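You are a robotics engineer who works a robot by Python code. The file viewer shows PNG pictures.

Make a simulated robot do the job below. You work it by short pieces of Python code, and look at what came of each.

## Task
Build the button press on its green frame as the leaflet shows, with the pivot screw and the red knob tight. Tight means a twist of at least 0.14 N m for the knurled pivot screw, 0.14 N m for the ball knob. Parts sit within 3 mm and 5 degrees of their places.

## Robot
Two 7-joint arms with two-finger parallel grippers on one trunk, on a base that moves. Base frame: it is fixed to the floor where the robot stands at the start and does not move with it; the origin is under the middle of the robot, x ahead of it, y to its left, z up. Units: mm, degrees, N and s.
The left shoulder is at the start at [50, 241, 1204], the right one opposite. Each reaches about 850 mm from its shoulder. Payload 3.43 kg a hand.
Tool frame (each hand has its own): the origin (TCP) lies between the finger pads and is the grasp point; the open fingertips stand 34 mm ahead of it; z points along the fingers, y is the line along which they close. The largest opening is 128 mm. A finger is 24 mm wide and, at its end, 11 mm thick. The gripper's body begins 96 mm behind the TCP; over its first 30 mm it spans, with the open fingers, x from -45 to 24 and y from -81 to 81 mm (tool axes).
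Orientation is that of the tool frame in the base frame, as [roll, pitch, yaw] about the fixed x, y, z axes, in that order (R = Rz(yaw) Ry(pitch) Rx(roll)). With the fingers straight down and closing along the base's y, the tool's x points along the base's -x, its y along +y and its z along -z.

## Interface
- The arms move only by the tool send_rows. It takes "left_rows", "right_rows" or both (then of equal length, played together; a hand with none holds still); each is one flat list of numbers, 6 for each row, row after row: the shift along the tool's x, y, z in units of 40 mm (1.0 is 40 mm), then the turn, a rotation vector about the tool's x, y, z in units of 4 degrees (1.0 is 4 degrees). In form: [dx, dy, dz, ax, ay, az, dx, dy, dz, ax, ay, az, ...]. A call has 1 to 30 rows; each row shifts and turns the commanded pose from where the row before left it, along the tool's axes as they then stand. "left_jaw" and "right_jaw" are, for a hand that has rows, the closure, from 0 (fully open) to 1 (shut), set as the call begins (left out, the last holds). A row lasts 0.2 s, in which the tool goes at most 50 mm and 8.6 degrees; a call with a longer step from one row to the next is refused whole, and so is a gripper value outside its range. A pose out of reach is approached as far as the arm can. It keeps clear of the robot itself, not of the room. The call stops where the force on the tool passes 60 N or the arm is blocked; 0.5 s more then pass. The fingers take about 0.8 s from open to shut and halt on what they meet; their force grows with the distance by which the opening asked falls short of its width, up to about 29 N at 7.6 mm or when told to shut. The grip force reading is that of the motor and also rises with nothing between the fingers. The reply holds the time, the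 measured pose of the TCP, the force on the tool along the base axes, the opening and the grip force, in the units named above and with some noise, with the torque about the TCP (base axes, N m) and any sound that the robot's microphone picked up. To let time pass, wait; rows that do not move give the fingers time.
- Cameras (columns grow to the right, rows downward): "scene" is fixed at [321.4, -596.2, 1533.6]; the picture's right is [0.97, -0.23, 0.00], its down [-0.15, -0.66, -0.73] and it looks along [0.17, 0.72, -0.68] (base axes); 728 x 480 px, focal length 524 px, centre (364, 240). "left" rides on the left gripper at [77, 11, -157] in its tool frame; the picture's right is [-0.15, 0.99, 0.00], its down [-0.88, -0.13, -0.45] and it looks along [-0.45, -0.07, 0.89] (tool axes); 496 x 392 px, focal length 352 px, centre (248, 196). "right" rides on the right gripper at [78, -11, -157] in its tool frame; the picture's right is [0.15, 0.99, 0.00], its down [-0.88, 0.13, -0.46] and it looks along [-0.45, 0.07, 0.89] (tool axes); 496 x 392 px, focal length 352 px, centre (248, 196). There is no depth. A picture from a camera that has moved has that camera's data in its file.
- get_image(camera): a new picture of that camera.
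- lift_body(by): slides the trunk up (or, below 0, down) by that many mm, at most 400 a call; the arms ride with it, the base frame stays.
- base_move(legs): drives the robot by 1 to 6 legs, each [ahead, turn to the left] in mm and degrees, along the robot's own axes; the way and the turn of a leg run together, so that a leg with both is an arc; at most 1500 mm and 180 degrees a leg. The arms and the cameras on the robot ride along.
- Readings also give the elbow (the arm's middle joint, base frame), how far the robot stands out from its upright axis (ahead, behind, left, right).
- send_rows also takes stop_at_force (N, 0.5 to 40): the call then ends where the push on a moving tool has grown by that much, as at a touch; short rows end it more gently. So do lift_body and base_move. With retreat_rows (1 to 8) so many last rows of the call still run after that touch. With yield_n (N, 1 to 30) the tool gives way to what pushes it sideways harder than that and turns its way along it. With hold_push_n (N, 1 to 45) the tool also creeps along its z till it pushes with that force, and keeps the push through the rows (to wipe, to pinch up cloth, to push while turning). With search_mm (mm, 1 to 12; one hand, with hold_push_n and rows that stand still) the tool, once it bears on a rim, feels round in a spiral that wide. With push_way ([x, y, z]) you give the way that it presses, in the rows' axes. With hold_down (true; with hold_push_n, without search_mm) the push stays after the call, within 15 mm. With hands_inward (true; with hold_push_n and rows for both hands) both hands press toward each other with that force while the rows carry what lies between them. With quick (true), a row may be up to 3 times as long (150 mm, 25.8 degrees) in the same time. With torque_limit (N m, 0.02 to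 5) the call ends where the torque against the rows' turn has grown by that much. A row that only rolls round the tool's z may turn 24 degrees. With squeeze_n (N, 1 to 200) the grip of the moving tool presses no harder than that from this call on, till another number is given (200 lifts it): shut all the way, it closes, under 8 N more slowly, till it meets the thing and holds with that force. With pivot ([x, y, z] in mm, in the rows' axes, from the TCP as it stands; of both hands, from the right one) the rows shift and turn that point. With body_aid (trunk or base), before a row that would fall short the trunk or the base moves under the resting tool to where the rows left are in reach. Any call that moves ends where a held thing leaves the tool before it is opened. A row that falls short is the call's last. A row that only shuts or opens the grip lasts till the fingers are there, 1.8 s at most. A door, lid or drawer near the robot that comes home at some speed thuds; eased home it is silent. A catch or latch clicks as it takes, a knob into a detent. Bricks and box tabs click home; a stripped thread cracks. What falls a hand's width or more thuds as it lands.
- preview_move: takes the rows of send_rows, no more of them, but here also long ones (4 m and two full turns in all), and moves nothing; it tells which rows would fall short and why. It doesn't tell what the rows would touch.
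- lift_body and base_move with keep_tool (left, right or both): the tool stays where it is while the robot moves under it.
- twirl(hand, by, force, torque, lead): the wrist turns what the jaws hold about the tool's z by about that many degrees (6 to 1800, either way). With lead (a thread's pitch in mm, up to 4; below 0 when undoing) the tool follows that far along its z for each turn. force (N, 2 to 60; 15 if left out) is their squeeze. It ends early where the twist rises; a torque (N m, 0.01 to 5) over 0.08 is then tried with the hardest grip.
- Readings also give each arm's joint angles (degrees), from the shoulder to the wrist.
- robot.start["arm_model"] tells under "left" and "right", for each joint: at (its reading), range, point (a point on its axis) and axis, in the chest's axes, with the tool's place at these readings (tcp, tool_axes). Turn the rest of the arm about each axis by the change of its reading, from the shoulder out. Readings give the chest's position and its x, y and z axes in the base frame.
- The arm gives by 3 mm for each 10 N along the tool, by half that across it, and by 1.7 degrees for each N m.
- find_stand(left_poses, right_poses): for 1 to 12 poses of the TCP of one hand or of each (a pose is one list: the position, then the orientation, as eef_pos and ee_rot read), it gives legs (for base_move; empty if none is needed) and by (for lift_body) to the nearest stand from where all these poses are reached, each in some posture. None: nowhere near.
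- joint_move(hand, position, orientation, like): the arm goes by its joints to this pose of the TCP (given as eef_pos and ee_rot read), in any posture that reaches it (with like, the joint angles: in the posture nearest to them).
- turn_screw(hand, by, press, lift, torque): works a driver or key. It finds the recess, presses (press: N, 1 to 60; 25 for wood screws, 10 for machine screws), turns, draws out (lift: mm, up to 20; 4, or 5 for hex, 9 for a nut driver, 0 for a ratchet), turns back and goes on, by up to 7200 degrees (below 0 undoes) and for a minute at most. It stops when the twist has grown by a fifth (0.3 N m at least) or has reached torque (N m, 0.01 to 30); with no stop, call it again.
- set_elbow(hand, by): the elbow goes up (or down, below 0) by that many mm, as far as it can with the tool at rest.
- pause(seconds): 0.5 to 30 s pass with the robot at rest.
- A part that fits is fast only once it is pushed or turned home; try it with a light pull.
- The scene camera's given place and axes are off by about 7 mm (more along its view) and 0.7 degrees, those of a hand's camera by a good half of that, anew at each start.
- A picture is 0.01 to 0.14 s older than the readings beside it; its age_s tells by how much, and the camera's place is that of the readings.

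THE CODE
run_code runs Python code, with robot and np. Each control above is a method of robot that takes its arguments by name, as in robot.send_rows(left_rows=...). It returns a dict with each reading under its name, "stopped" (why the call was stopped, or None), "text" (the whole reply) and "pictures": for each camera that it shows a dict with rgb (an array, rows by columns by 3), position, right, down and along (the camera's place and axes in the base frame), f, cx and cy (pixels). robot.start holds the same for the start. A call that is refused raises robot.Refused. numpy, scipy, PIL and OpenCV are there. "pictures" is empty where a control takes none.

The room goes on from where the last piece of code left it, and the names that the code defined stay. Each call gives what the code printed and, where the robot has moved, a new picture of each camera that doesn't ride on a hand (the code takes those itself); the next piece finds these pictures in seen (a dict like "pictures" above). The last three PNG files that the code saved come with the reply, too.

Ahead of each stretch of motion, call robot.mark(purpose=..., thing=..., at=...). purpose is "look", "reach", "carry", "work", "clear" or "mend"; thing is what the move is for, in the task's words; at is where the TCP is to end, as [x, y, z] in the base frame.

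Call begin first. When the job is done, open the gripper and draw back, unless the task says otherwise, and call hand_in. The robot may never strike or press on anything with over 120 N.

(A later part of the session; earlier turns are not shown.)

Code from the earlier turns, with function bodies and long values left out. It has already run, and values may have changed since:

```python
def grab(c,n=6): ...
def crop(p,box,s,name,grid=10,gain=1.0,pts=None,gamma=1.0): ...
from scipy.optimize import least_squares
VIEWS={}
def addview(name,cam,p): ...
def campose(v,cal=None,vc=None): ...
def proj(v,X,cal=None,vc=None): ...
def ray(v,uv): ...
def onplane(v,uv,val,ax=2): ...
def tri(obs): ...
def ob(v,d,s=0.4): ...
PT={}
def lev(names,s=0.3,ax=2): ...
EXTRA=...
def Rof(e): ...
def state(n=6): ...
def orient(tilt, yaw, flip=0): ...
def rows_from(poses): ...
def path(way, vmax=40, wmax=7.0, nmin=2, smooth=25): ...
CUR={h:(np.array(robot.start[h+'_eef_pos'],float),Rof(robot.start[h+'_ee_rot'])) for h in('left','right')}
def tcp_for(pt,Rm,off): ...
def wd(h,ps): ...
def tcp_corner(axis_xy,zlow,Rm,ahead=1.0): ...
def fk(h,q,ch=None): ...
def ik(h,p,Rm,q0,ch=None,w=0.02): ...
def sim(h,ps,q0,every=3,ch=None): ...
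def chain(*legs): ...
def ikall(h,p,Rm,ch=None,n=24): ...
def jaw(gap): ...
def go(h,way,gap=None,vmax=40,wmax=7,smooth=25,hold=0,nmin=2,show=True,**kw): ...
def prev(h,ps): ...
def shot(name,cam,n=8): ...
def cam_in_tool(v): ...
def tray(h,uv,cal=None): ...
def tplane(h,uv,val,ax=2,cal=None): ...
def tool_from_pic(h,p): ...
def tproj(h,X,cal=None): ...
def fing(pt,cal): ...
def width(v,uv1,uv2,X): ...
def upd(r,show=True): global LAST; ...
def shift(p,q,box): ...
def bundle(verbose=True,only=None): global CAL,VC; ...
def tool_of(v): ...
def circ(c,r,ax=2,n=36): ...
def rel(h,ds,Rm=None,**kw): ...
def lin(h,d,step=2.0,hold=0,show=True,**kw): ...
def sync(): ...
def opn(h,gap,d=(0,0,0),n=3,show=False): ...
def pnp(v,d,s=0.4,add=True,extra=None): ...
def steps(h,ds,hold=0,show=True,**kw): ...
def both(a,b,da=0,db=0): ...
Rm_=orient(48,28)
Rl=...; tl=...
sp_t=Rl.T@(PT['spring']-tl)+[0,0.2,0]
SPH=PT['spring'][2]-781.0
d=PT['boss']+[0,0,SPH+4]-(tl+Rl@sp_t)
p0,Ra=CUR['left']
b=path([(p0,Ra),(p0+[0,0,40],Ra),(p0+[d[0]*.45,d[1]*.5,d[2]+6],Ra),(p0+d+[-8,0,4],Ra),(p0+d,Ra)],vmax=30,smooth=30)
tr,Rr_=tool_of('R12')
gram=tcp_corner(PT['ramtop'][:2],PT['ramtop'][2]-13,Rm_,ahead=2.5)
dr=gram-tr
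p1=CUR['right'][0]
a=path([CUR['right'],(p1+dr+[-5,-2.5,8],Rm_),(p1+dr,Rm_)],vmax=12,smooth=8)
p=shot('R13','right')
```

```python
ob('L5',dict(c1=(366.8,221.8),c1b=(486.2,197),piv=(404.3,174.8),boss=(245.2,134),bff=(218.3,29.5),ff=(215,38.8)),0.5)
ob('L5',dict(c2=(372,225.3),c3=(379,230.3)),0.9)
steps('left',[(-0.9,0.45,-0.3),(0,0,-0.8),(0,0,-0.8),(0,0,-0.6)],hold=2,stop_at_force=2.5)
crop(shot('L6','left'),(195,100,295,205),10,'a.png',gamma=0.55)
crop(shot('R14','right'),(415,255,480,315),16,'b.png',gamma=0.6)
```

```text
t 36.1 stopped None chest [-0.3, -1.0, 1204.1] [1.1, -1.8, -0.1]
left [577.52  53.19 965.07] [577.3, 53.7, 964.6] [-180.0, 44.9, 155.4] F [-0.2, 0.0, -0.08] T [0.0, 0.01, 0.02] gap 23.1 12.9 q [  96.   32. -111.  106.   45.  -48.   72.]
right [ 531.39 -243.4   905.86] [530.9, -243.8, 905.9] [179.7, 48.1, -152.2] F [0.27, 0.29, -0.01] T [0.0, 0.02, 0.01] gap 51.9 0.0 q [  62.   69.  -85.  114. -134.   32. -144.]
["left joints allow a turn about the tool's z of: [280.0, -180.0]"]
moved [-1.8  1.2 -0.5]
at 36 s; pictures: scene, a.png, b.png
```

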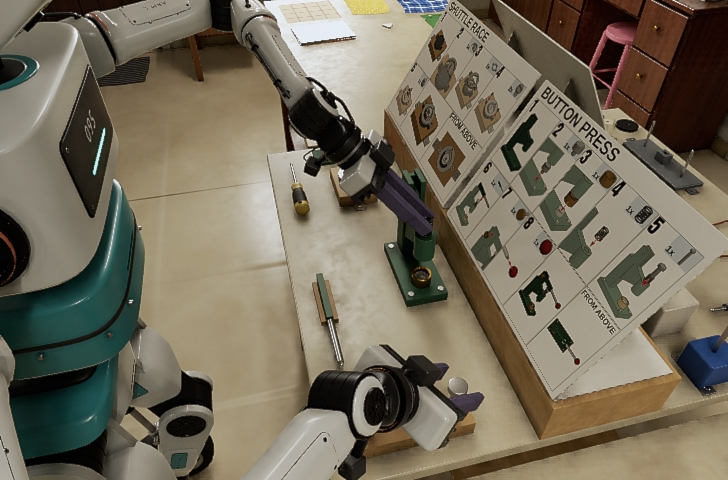

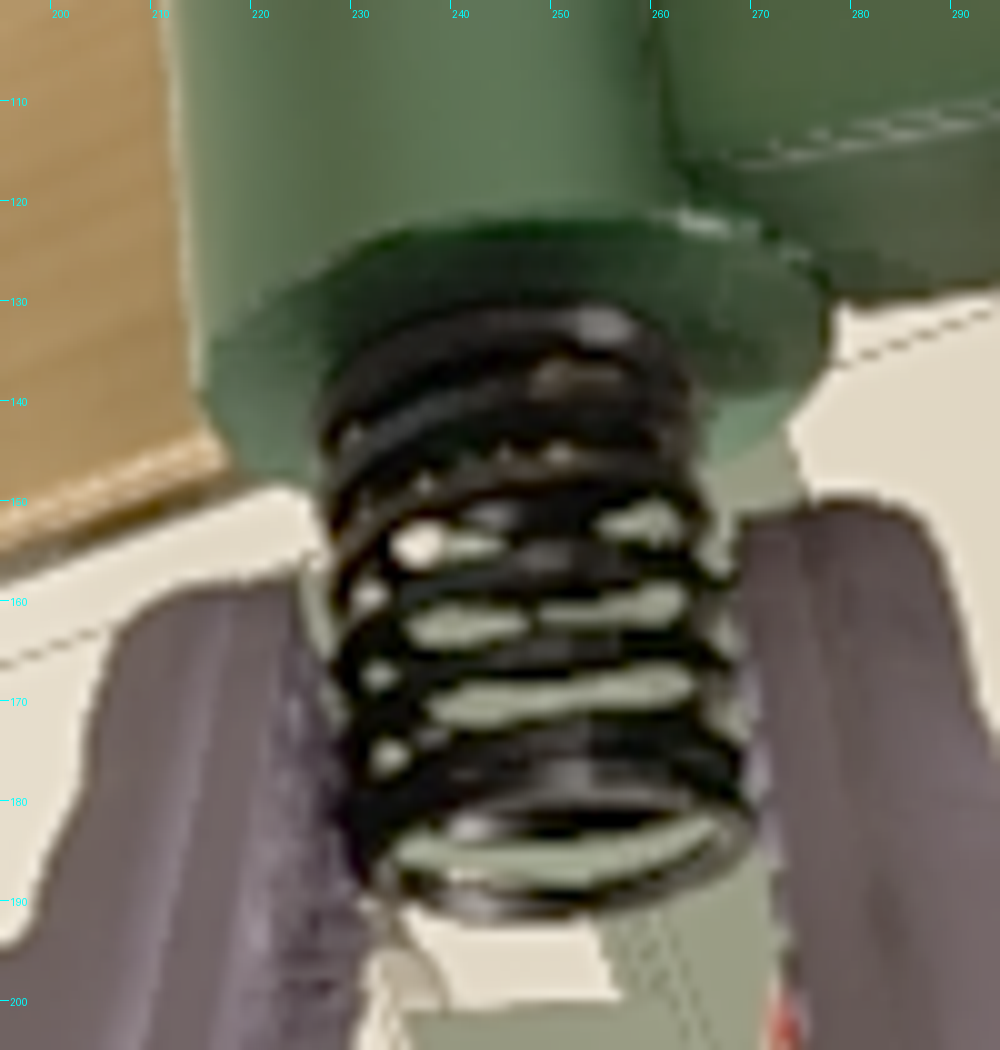

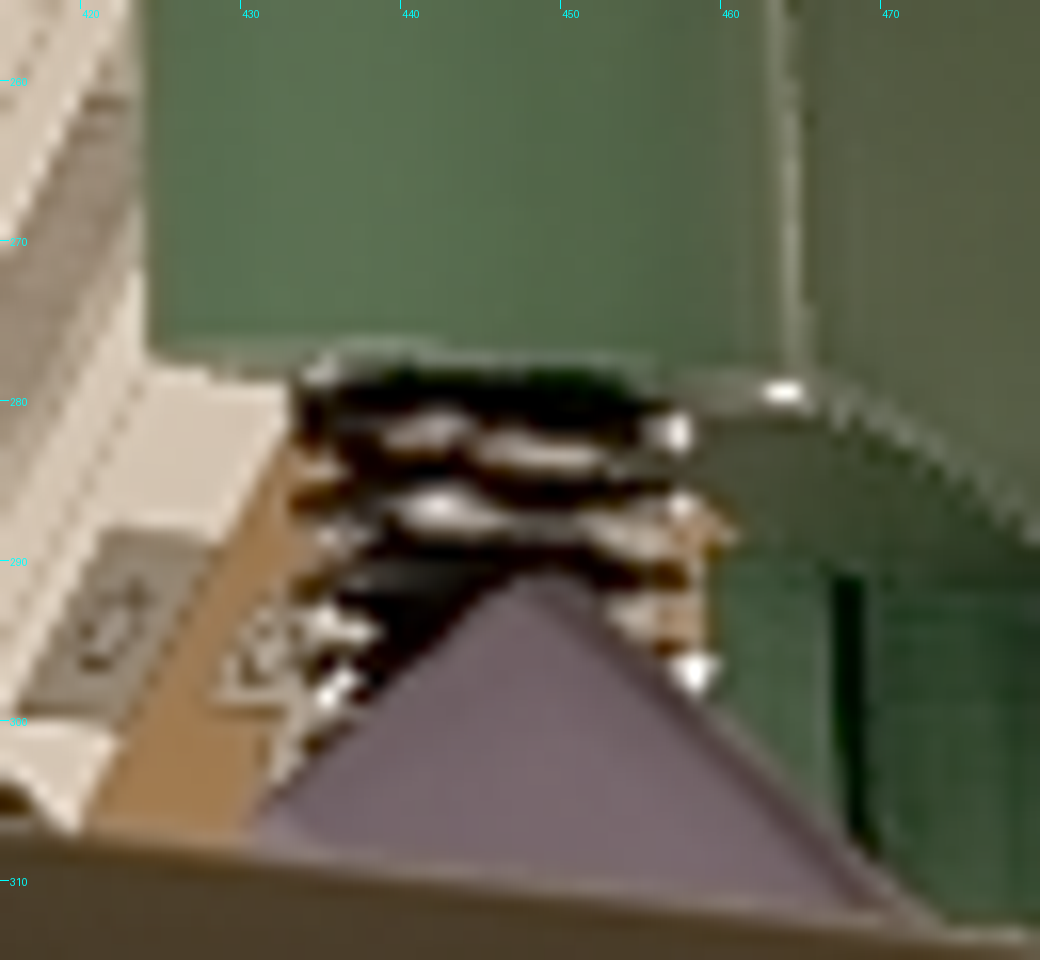

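```python
steps('left',[(0.9,0.0,-0.3),(0,0,-0.7),(0,0,-0.5)],hold=3,stop_at_force=2.5)
crop(shot('L6','left'),(195,100,295,205),10,'a.png',gamma=0.55)
crop(shot('R14','right'),(415,255,480,315),16,'b.png',gamma=0.6)
```

```text
t 37.9 stopped stopped in row 6 (left hand): the force on the tool changed by as much as was asked; the commanded pose now lies on the row's line, as far along as the tool got chest [-0.4, -1.0, 1204.1] [1.1, -1.8, -0.1]
left [577.66  54.16 964.38] [577.5, 54.5, 964.1] [-180.0, 44.9, 155.4] F [0.33, 0.15, 2.39] T [-0.03, -0.02, -0.03] gap 23.1 12.7 q [  96.   32. -111.  106.   45.  -48.   72.]
right [ 531.34 -243.45  905.86] [530.8, -243.8, 905.9] [179.7, 48.1, -152.2] F [0.1, 0.02, -0.18] T [0.02, -0.02, 0.0] gap 51.9 0.2 q [  62.   69.  -85.  114. -134.   32. -144.]
["left joints allow a turn about the tool's z of: [280.0, -180.0]", "stopped in row 6 (left hand): the force on the tool changed by as much as was asked; the commanded pose now lies on the row's line, as far along as the tool got"]
moved [ 0.2  0.8 -0.5]
at 38 s; pictures: scene, a.png, b.png
```

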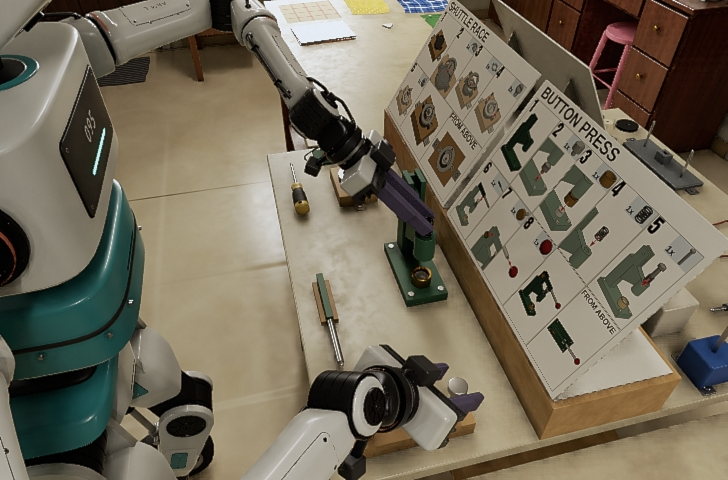

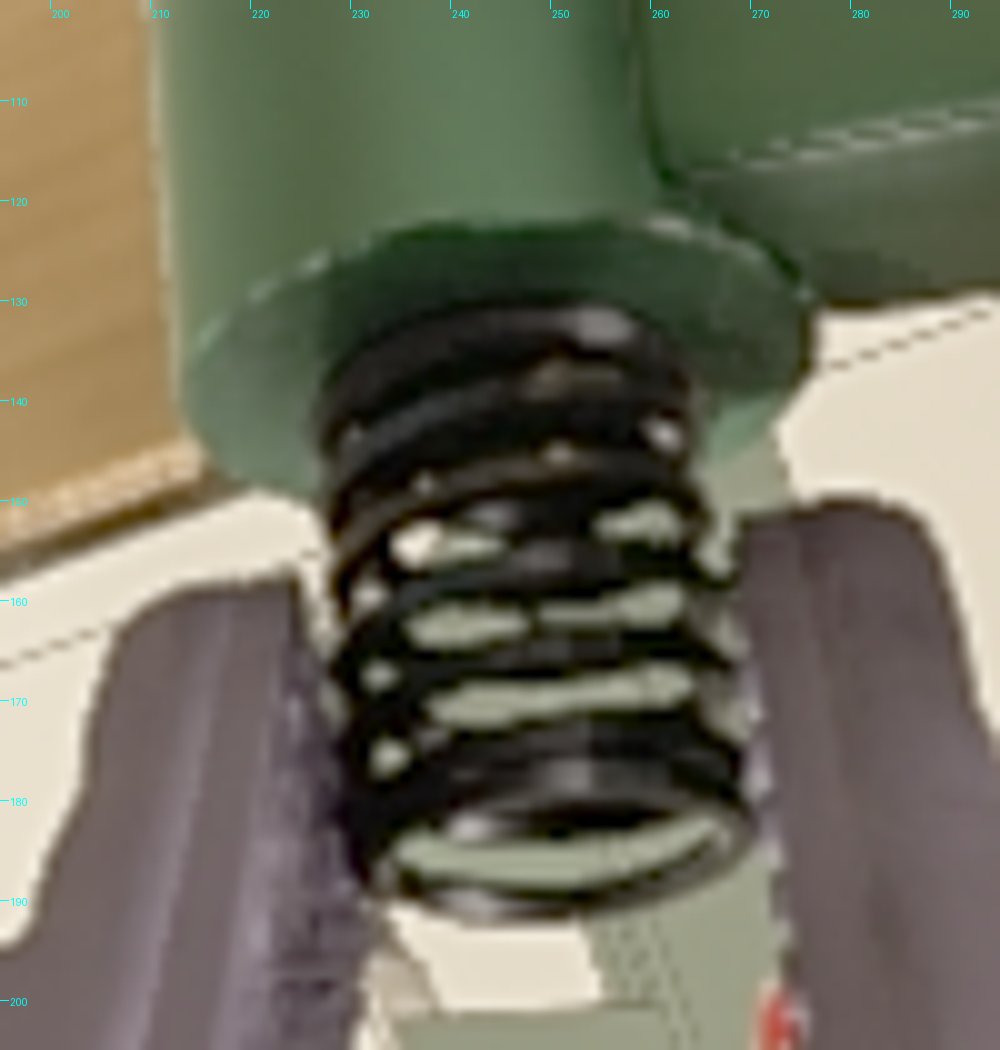

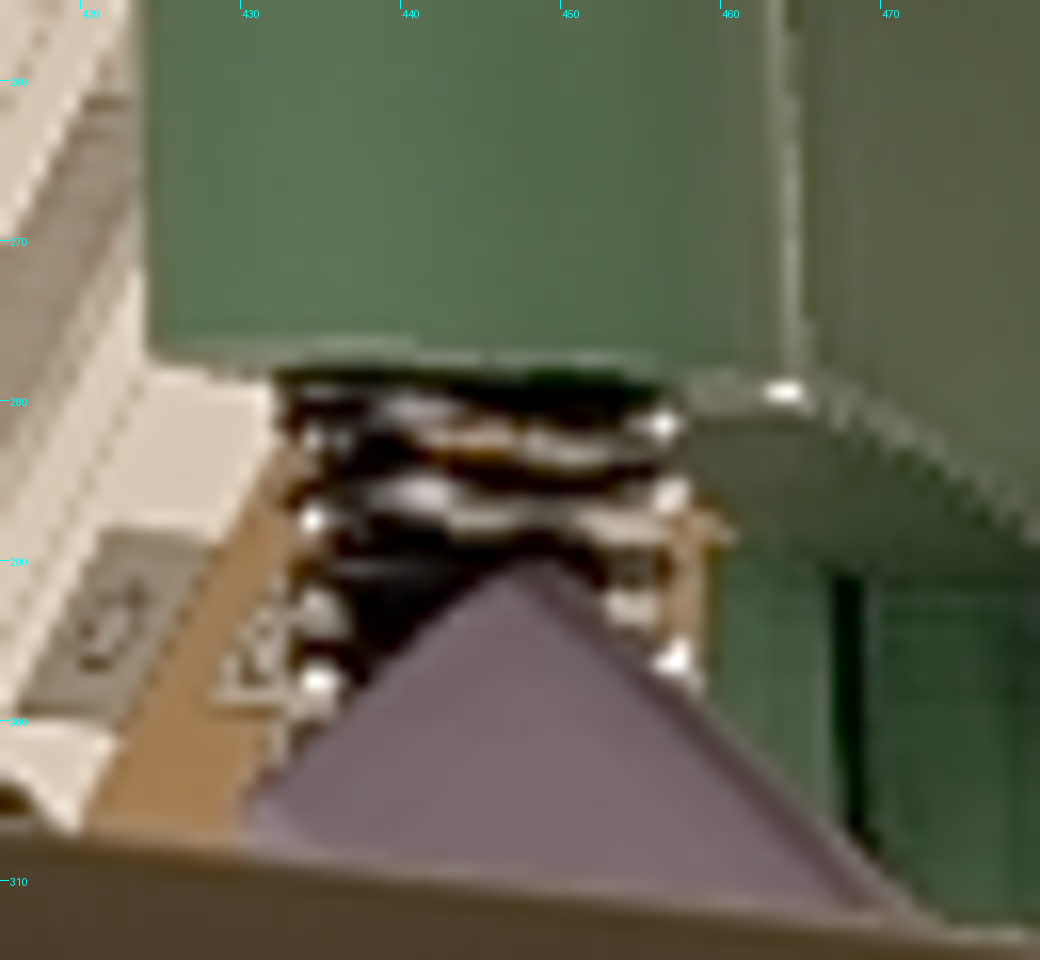

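```python
robot.mark(purpose='clear',thing='spring (left hand); right hand grips the ram',at=list(map(float,CUR['left'][0])))
r=upd(robot.send_rows(left_rows=[0.]*18,right_rows=[0.]*18,left_jaw=jaw(44),right_jaw=1.0))
crop(shot('L7','left'),(180,100,320,205),8,'a.png',gamma=0.55)
p=shot('R15','right');crop(p,(200,25,310,190),7,'b.png',gamma=0.7);crop(p,(380,125,496,310),6,'c.png',gamma=0.6)
```

```text
t 39.3 stopped None chest [-0.3, -1.0, 1204.1] [1.1, -1.8, -0.1]
left [577.66  54.21 964.38] [577.5, 54.5, 964.1] [-180.0, 44.9, 155.4] F [-0.17, 0.21, -0.03] T [0.02, 0.0, 0.01] gap 43.8 0.0 q [  96.   32. -111.  106.   45.  -48.   72.]
right [ 531.34 -243.38  905.97] [530.8, -243.8, 906.0] [179.7, 48.1, -152.2] F [-0.18, 0.14, 0.05] T [-0.04, -0.01, -0.03] gap 27.2 29.2 q [  62.   69.  -85.  114. -134.   32. -144.]
["left joints allow a turn about the tool's z of: [280.0, -180.0]", "right joints allow a turn about the tool's z of: [360.0, -70.0]"]
at 39 s; pictures: scene, a.png, b.png, c.png
```

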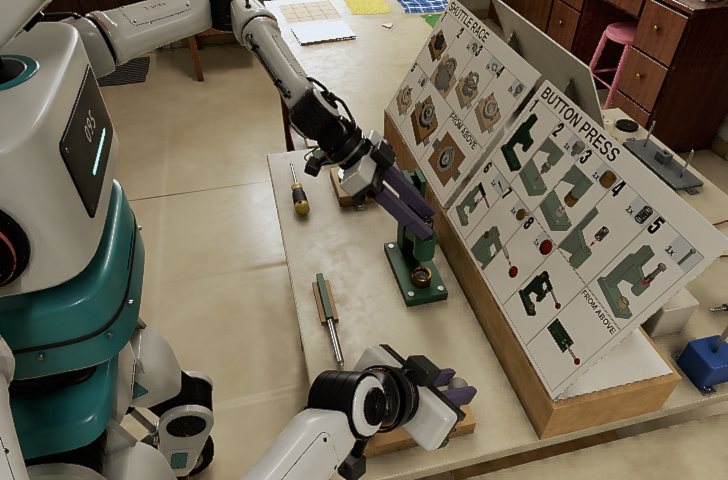

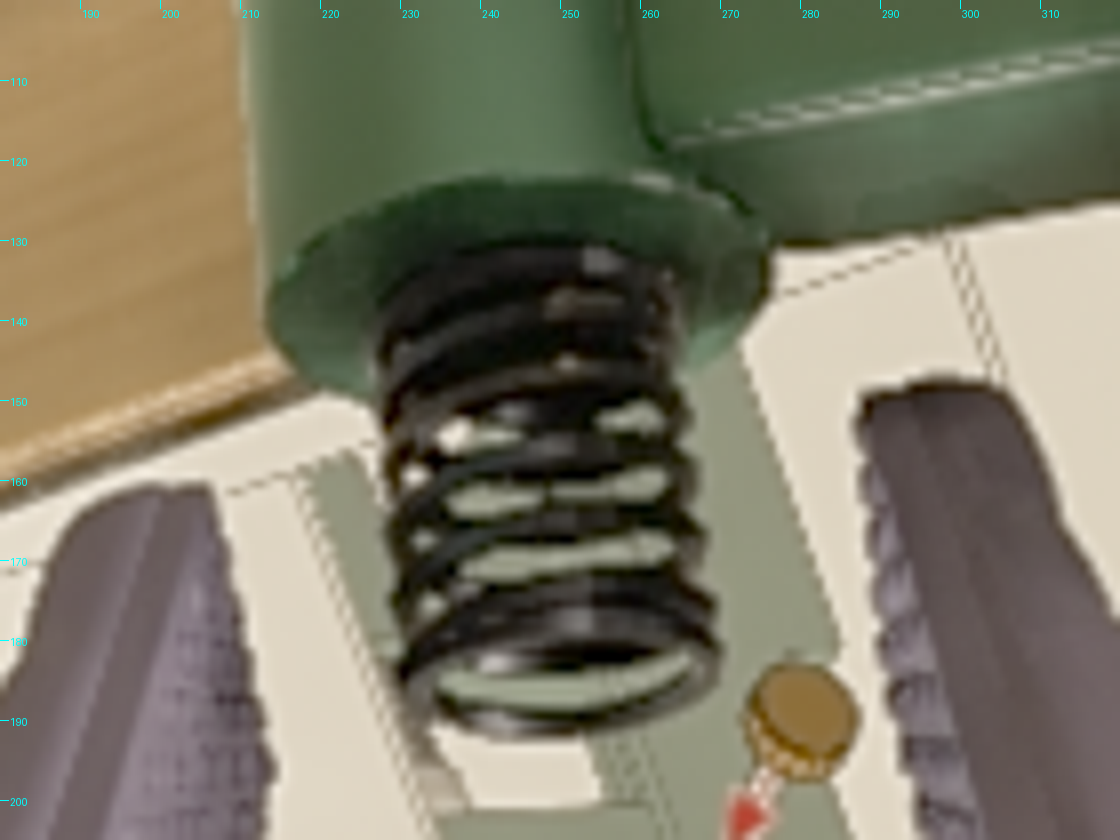

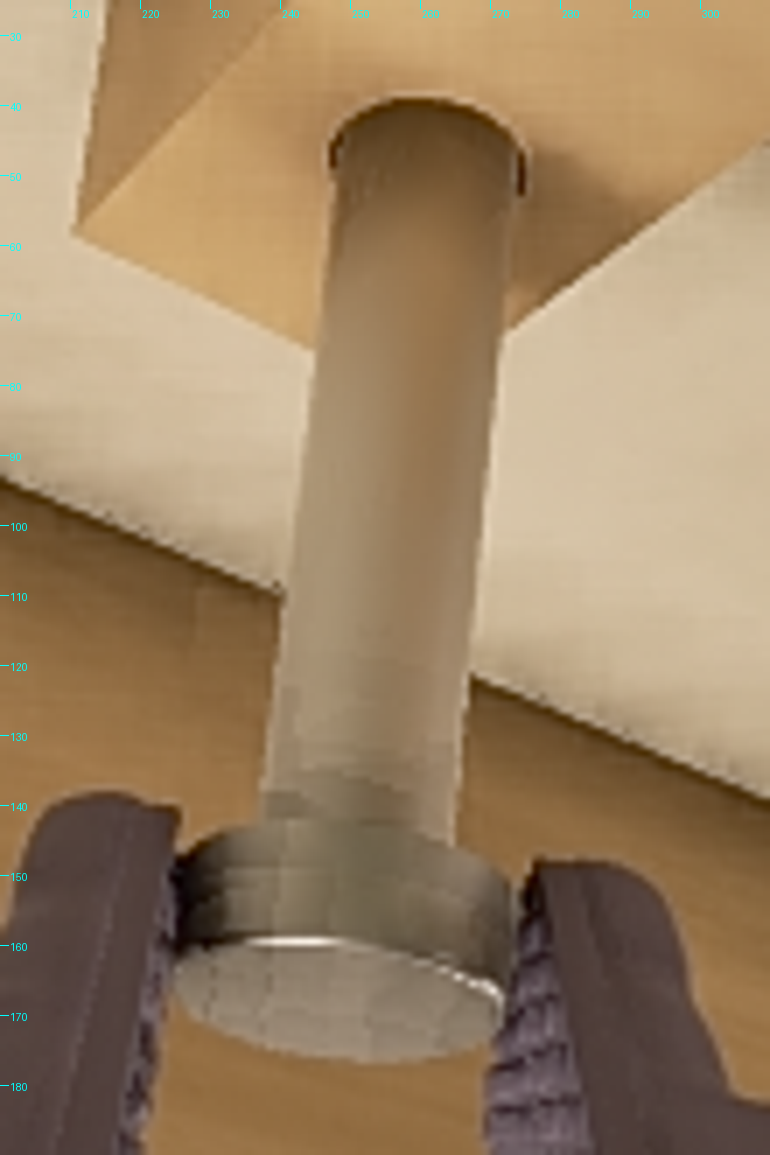

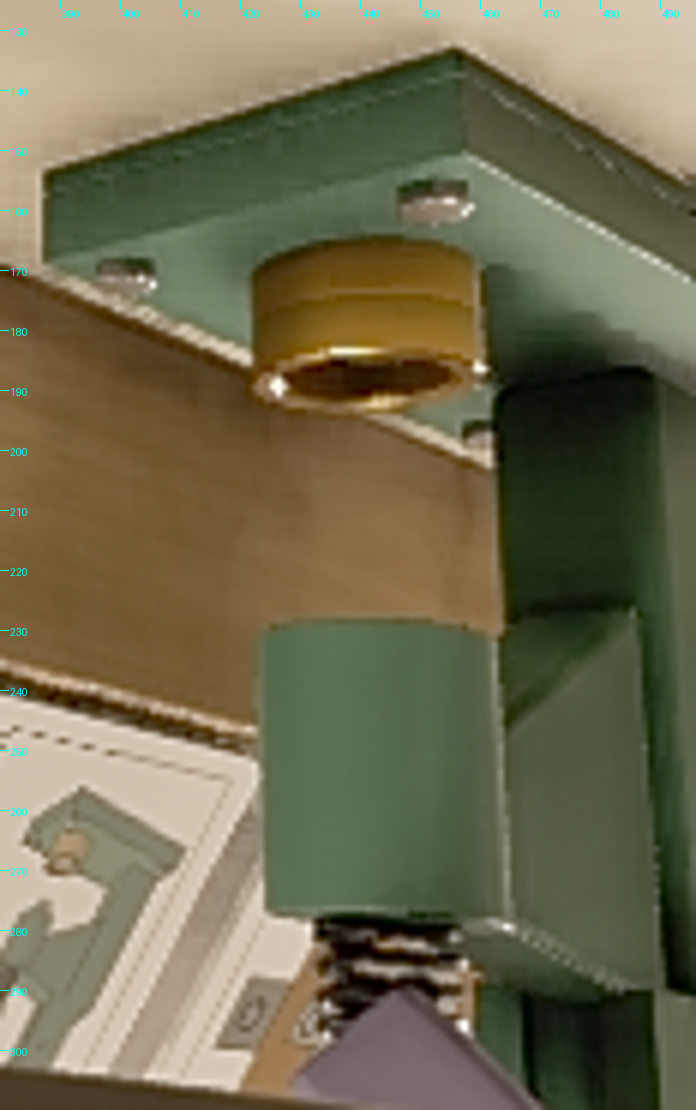

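```python
t15,Rt15=pnp('R15',dict(nfb=(456.2,132.7),nf=(457.4,150.3),ff=(387.2,168.7),bnf=(452.7,160.2),bff=(401.2,172.2),boss=(444.4,278.2),rk3=(210.2,58.3),ramhole=(261.1,48),ramtop=(248.4,168)),0.5)
ram_t=Rt15.T@(PT['ramtop']-t15);ram_ax=Rt15.T@(PT['ramhole']-PT['ramtop']);ram_ax/=np.linalg.norm(ram_ax);print(ram_t,ram_ax)
p0,Ra=CUR['right']
d=np.array([PT['boss'][0],PT['boss'][1],1066])-PT['ramtop'];print(d)
a1=path([(p0,Ra),(p0+[0,0,30],Ra)],vmax=12)
a2=path([(p0+[0,0,30],Ra),(p0+[0,5,70],Ra),(p0+d*[.75,.7,1]+[0,0,6],Ra),(p0+d,Ra)],vmax=34,smooth=40)
a=chain(a1,a2)
p1,Rb=CUR['left']
Rsb=orient(45,-50);sb=np.array([490,180,1015.])
b=path([(p1,Rb),(p1-Rb[:,2]*50+[0,0,4],Rb),(sb,Rsb)],vmax=26,smooth=25)
print(len(a),len(b))
kw=both(a,b);t=robot.preview_move(**kw)['text'];print(t)
prev('right',chain(a,path([a[-1],(a[-1][0]-[0,0,110],Ra)])))
if 'every row' in t:
    robot.mark(purpose='carry',thing='ram',at=list(map(float,p0+d-[0,0,107])))
    r=upd(robot.send_rows(**kw))
    p=shot('L8','left');crop(p,(100,60,496,330),3,'a.png',grid=20,gamma=0.7,pts=[proj('L8',v) for v in PT.values()])
    p=shot('R16','right');crop(p,(130,0,496,260),4,'b.png',grid=20,gamma=0.7,pts=[proj('R16',v) for v in PT.values()])
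```

```text
R15 [-0.66  0.41  0.21  0.01 -0.09  0.06] {'nfb': [-0.0, -0.3], 'nf': [0.0, -0.1], 'ff': [0.0, -0.1], 'bnf': [-0.1, -0.2], 'bff': [-0.1, 0.3], 'boss': [-0.3, 0.4], 'rk3': [0.5, -0.8], 'ramhole': [-0.1, 0.2], 'ramtop': [-0.1, 0.4]}
[ 0.04  0.25 25.57] [ 0.74 -0.01  0.67]
[ 45.79 279.53 176.77]
19 10
every row is in reach
every row is in reach
t 43.3 stopped None chest [0.7, 0.0, 1207.6] [1.1, -1.8, -0.1]
left [ 488.24  180.02 1014.54] [487.9, 180.4, 1014.2] [179.9, 44.9, 129.9] F [0.4, -0.5, -0.8] T [0.02, 0.01, -0.01] gap 43.8 0.1 q [ 111.   67. -120.  120.   91.  -32.    1.]
right [ 577.24   34.84 1084.17] [576.5, 35.0, 1084.5] [179.7, 48.0, -152.3] F [0.6, 0.7, -1.3] T [0.01, 0.04, -0.01] gap 27.2 28.8 q [  86.   21.  -79.  101. -130.   70. -126.]
["left joints allow a turn about the tool's z of: [170.0, -170.0]", "right joints allow a turn about the tool's z of: [330.0, -90.0]"]
at 43 s; pictures: scene, a.png, b.png
```

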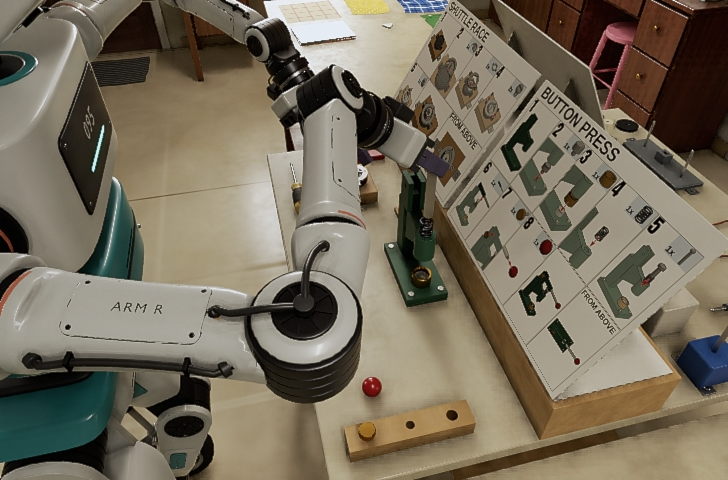

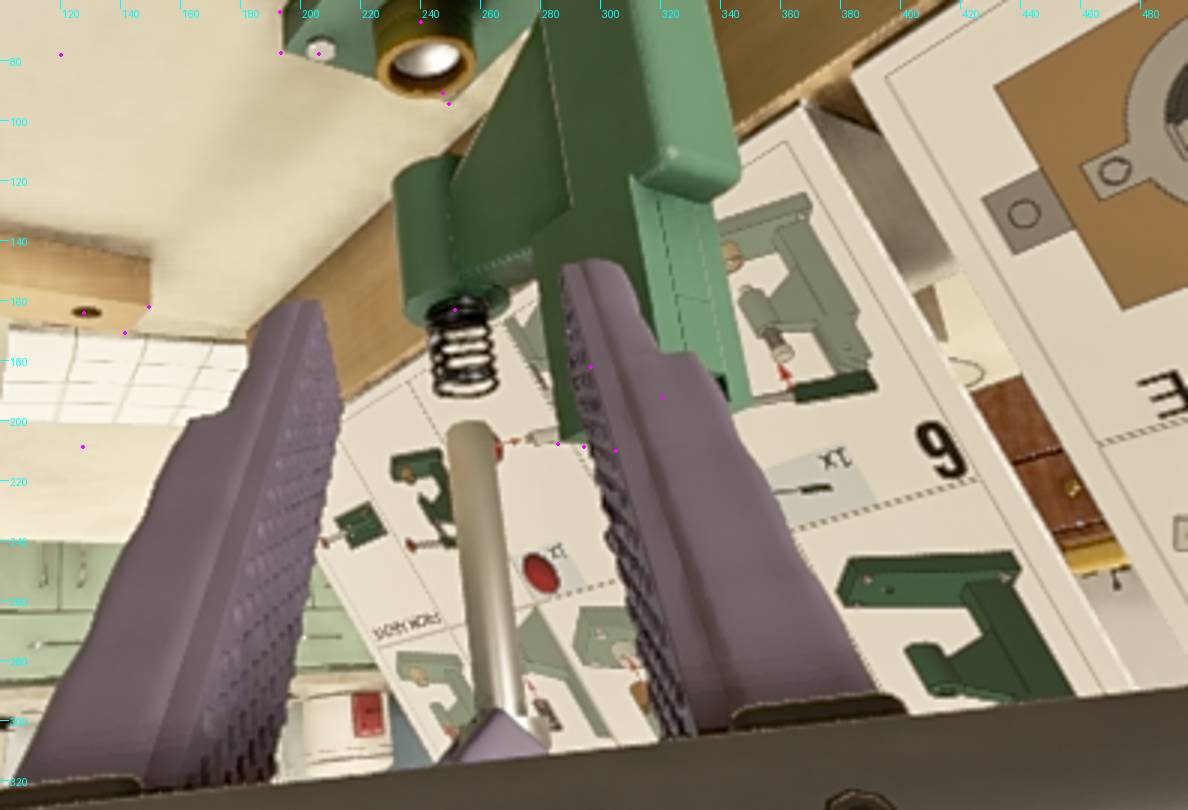

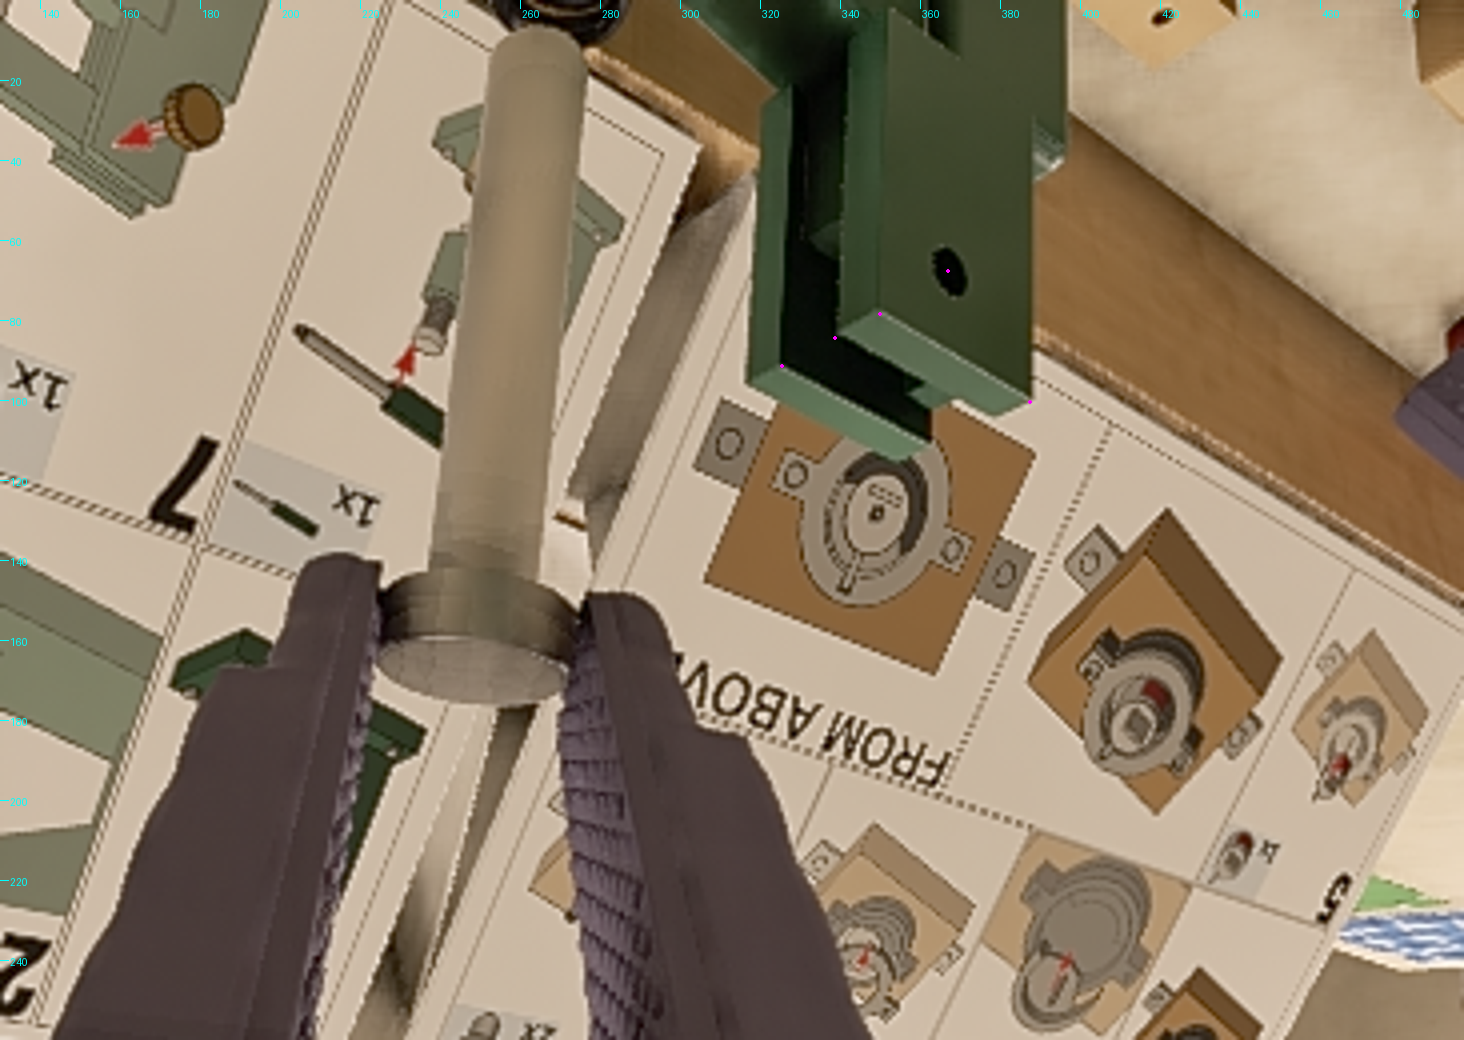

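```python
crop(VIEWS['L8']['p'],(220,100,300,320),7,'a.png',gamma=0.7)
crop(VIEWS['R16']['p'],(230,0,400,125),9,'b.png',gamma=0.6)
crop(shot('S2','scene'),(400,160,450,265),14,'c.png',gamma=0.7)
```

```text
at 43 s; pictures: a.png, b.png, c.png
```

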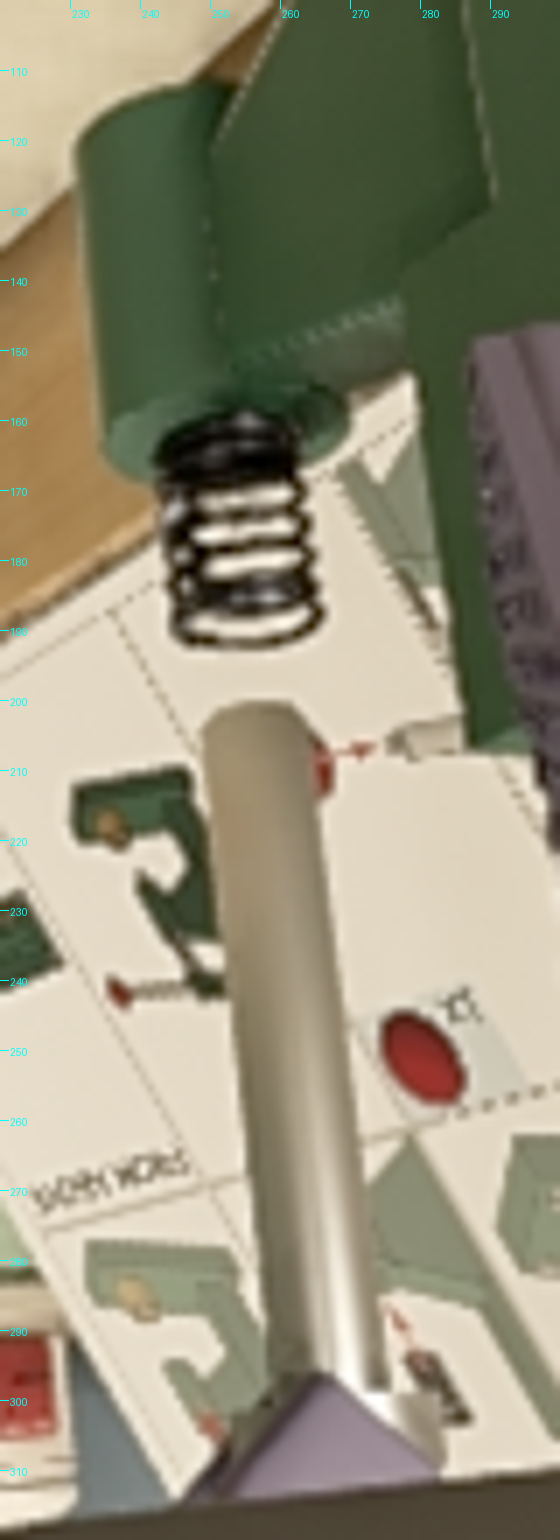

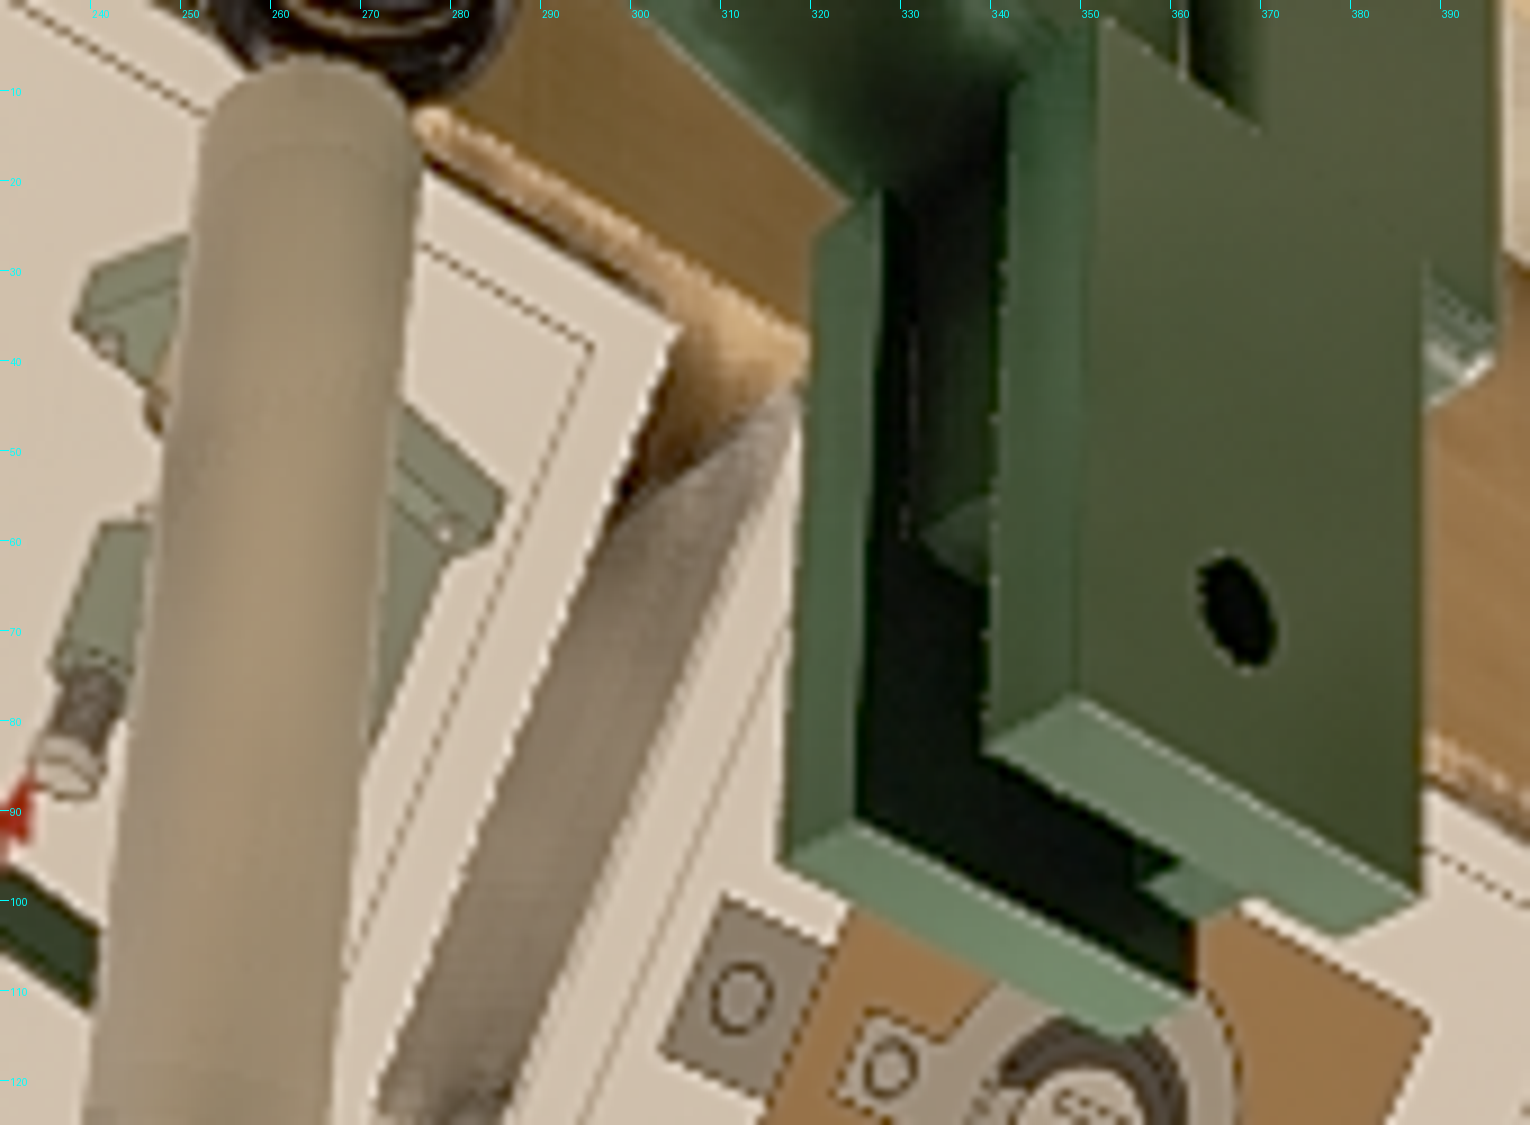

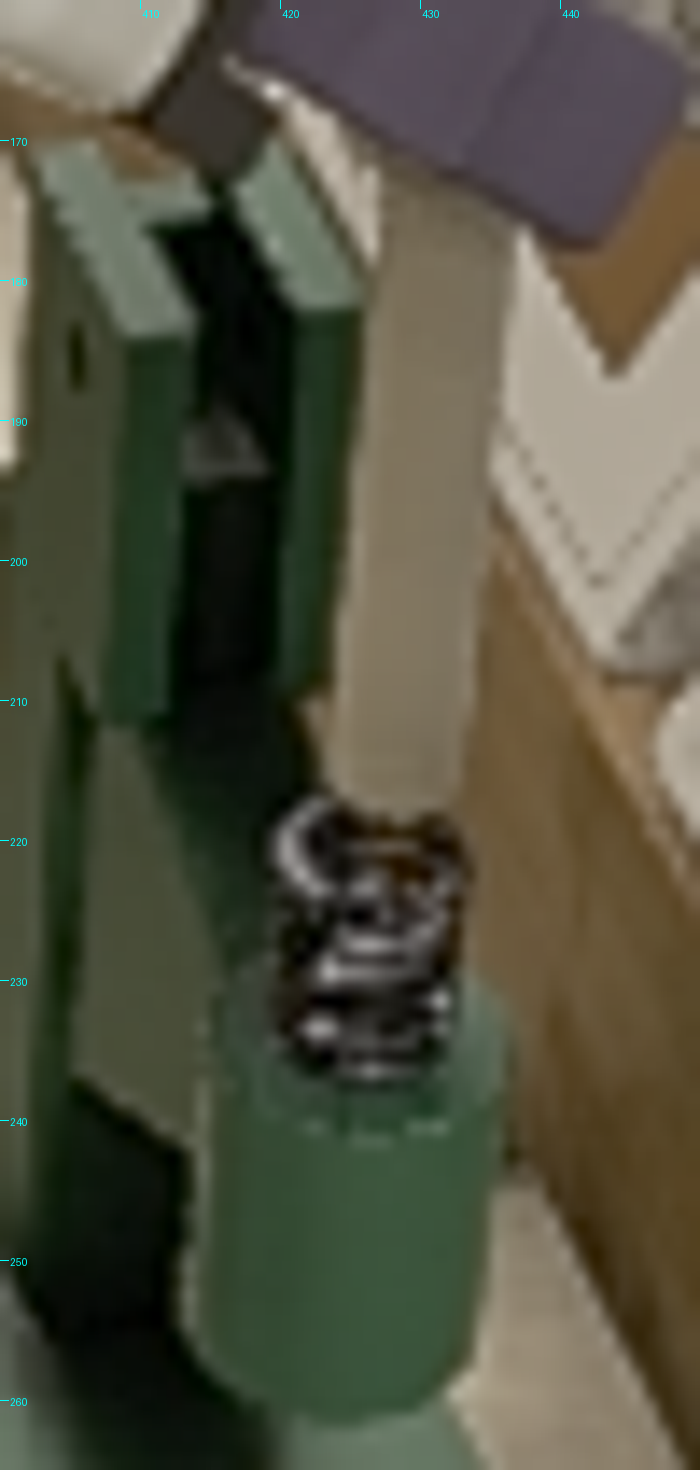

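```python
ob('R16',dict(c1=(349.7,77.3),c2=(339,83.2),c3=(324.8,90.8),c1b=(388,99.3),piv=(367.4,67.9)),0.4)
ob('L8',dict(boss=(252,162.7),bnf=(206.8,76.3),nf=(194.3,77),c1=(286.8,206.7),ramhole=(128.7,164),rk4=(149.7,162)),0.5)
EXTRA.append(lev(['c1','c1b','piv'],0.2,0));EXTRA.append(lev(['c1','c2','c3'],0.2,1));EXTRA.append(lambda pt,cal:((pt['c2'][0]+pt['c3'][0])/2-pt['boss'][0])/0.3)
bundle(only=['hole','boss','piv','c1','c2','c3','c1b','lb1','lb2','lf1','lf2','screw','ball'])
def fitline(obs,z0,x0):
    # line x=a+b(z-z0): each obs is a pixel on the axis
    def f(x):
        r=[]
        A=np.array([x[0],x[1],z0]);D=np.array([x[2],x[3],1.0])
        for v,uv,s in obs:
            q=proj(v,np.array([A,A+D*50]));n=np.array([q[1,1]-q[0,1],q[0,0]-q[1,0]]);n/=np.linalg.norm(n)
            r.append((np.array(uv)-q[0])@n/s)
        return r
    s=least_squares(f,[x0[0],x0[1],0,0]);return s.x,s.fun
x,e=fitline([('L8',(256.45,207),.3),('L8',(266.15,290),.3),('R16',(264.35,20),.3),('R16',(253.05,120),.3),('S2',(430.9,185),.5),('S2',(428.25,213),.5)],960,PT['boss'])
print('ram at z960',x[:2],'lean deg',np.degrees(x[2:]),e)
print('spring top',tri([('L8',(255.3,188.2)),('S2',(426.5,221))]),onplane('R16',(270.3,-1),949),'tip',onplane('L8',(256,203),595,0))
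print('bore in R16',proj('R16',PT['boss']+[0,0,28.3]),'in L8',proj('L8',PT['boss']+[0,0,28.3]),'S2',proj('S2',PT['boss']+[0,0,28.3]))
print('back stop',onplane('R16',(356,98.5),PT['c3'][0],0))
```

```text
cost 71.26385302101585 {'scene': array([6.76, 0.73, 5.25, 0.45, 0.39, 0.61]), 'left': array([-0.94, -3.43,  2.9 ,  0.06,  0.  , -0.08]), 'right': array([ 1.22,  2.18,  2.85,  0.19, -0.28,  0.1 ])}
{'L0': array([-0.29, -0.57,  0.56,  0.01, -0.03, -0.01]), 'L2': array([-0.03, -0.4 ,  0.25, -0.01,  0.08,  0.01]), 'L3': array([-0.8 , -0.2 , -0.1 ,  0.  , -0.08, -0.03]), 'L5': array([ 0.36,  0.66, -0.1 ,  0.03, -0.02, -0.  ]), 'L8': array([-0.15,  0.25,  0.45, -0.02,  0.  ,  0.01]), 'R0': array([-0.09, -0.02, -1.28,  0.  ,  0.03, -0.02]), 'R1': array([ 1.09, -0.51, -0.16,  0.06,  0.  , -0.01]), 'R12': array([-0.47, -0.03,  0.3 , -0.03, -0.09,  0.01]), 'R15': array([-0.48,  0.18,  0.22,  0.  , -0.09,  0.06]), 'R16': array([ 0.05,  0.14, -0.14, -0.02,  0.02,  0.01]), 'R3': array([-0.43,  0.19,  0.5 ,  0.01,  0.02, -0.03]), 'R4': array([ 0.87, -0.57,  0.02,  0.01,  0.01, -0.05]), 'R5': array([ 0.17,  0.42,  0.95,  0.02, -0.01,  0.04]), 'R7': array([-0.15, -0.25, -0.39,  0.08,  0.02,  0.02]), 'R9': array([ 0.23,  0.7 ,  0.22, -0.09,  0.06,  0.01])}
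ball [ 448.64 -149.31  794.11] sd [0.6  0.61 0.6 ] err S0:0.2 L0:0.3 R0:0.2 R1:0.3 R3:0.3
boss [595.12  45.67 920.26] sd [0.56 0.53 0.5 ] err S0:0.5 L0:0.1 R12:0.1 L5:0.3 R15:0.3 L8:0.5
c1 [579.28 105.24 988.29] sd [0.59 0.56 0.52] err S0:0.2 L0:0.5 L5:0.6 R16:0.3 L8:0.2
c1b [579.36 146.23 988.2 ] sd [0.62 0.62 0.54] err S0:0.7 L0:0.7 L5:0.3 R16:0.3
c2 [588.59 105.27 988.34] sd [0.63 0.57 0.55] err S0:0.4 L0:1.0 L5:0.5 R16:0.1
c3 [601.78 105.22 988.27] sd [0.65 0.58 0.55] err S0:0.1 L0:0.4 L5:0.6 R16:0.2
hole [595.12  45.63 800.33] sd [0.57 0.54 0.56] err S0:0.2 L0:0.1 R0:0.1 R4:0.2 R5:0.5
lb1 [404.   104.97 807.95] sd [0.65 0.83 0.59] err S0:0.1 L0:0.6 R7:0.3
lb2 [415.6  105.36 807.93] sd [0.61 0.58 0.56] err S0:0.0 L0:0.3 R7:0.0 L3:0.2
lf1 [404.    -4.14 808.2 ] sd [0.53 0.57 0.52] err S0:0.1 L0:1.3 R0:1.4 R1:0.5 R7:0.3 L2:0.5 L3:0.3
lf2 [415.51  -4.24 808.16] sd [0.53 0.54 0.52] err S0:0.4 L0:0.2 R0:0.5 R1:0.2 R7:0.3 L2:0.1 L3:0.3
piv [579.26 122.78 972.87] sd [0.6  0.57 0.53] err S0:0.9 L0:0.2 R12:0.3 L5:0.2 R16:0.1
screw [ 419.73 -234.09  825.46] sd [0.63 0.61 0.58] err S0:0.3 L0:0.2 R0:0.3 R1:0.4 R3:0.2
ram at z960 [594.99  43.98] lean deg [ 0.02 -0.08] [-0.02  0.04  0.03 -0.04  0.28 -0.2 ]
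spring top [594.46  46.63 949.36] [595.02  46.72 949.  ] tip [595.    43.97 964.04]
bore in R16 [268.97  -2.29] in L8 [255.36 187.96] S2 [426.94 221.73]
back stop [601.78 137.88 980.87]
at 43 s; pictures: none, as the robot has not moved
```

```python
steps('right',[(0,1.2,-2.5),(0,0.7,-4),(0,0.1,-3),(0,0,-1.5)])
crop(shot('L9','left'),(225,145,285,245),12,'a.png',gamma=0.7)
crop(shot('R17','right'),(235,0,400,135),9,'b.png',gamma=0.6)
```

```text
t 44.4 stopped None chest [0.7, 0.0, 1207.6] [1.1, -1.8, -0.1]
left [ 488.19  180.11 1014.41] [487.9, 180.5, 1014.1] [179.9, 44.9, 129.9] F [-0.4, -0.1, 0.1] T [0.01, 0.0, -0.02] gap 43.8 0.0 q [ 111.   67. -120.  120.   91.  -32.    1.]
right [ 578.32   36.39 1072.63] [578.7, 36.2, 1072.4] [179.7, 48.1, -152.2] F [-0.9, -0.3, -2.4] T [0.01, 0.06, 0.01] gap 27.2 29.0 q [  85.   21.  -80.  100. -131.   69. -125.]
["right joints allow a turn about the tool's z of: [330.0, -100.0]"]
moved [  2.2   1.2 -12.1]
at 44 s; pictures: scene, a.png, b.png
```

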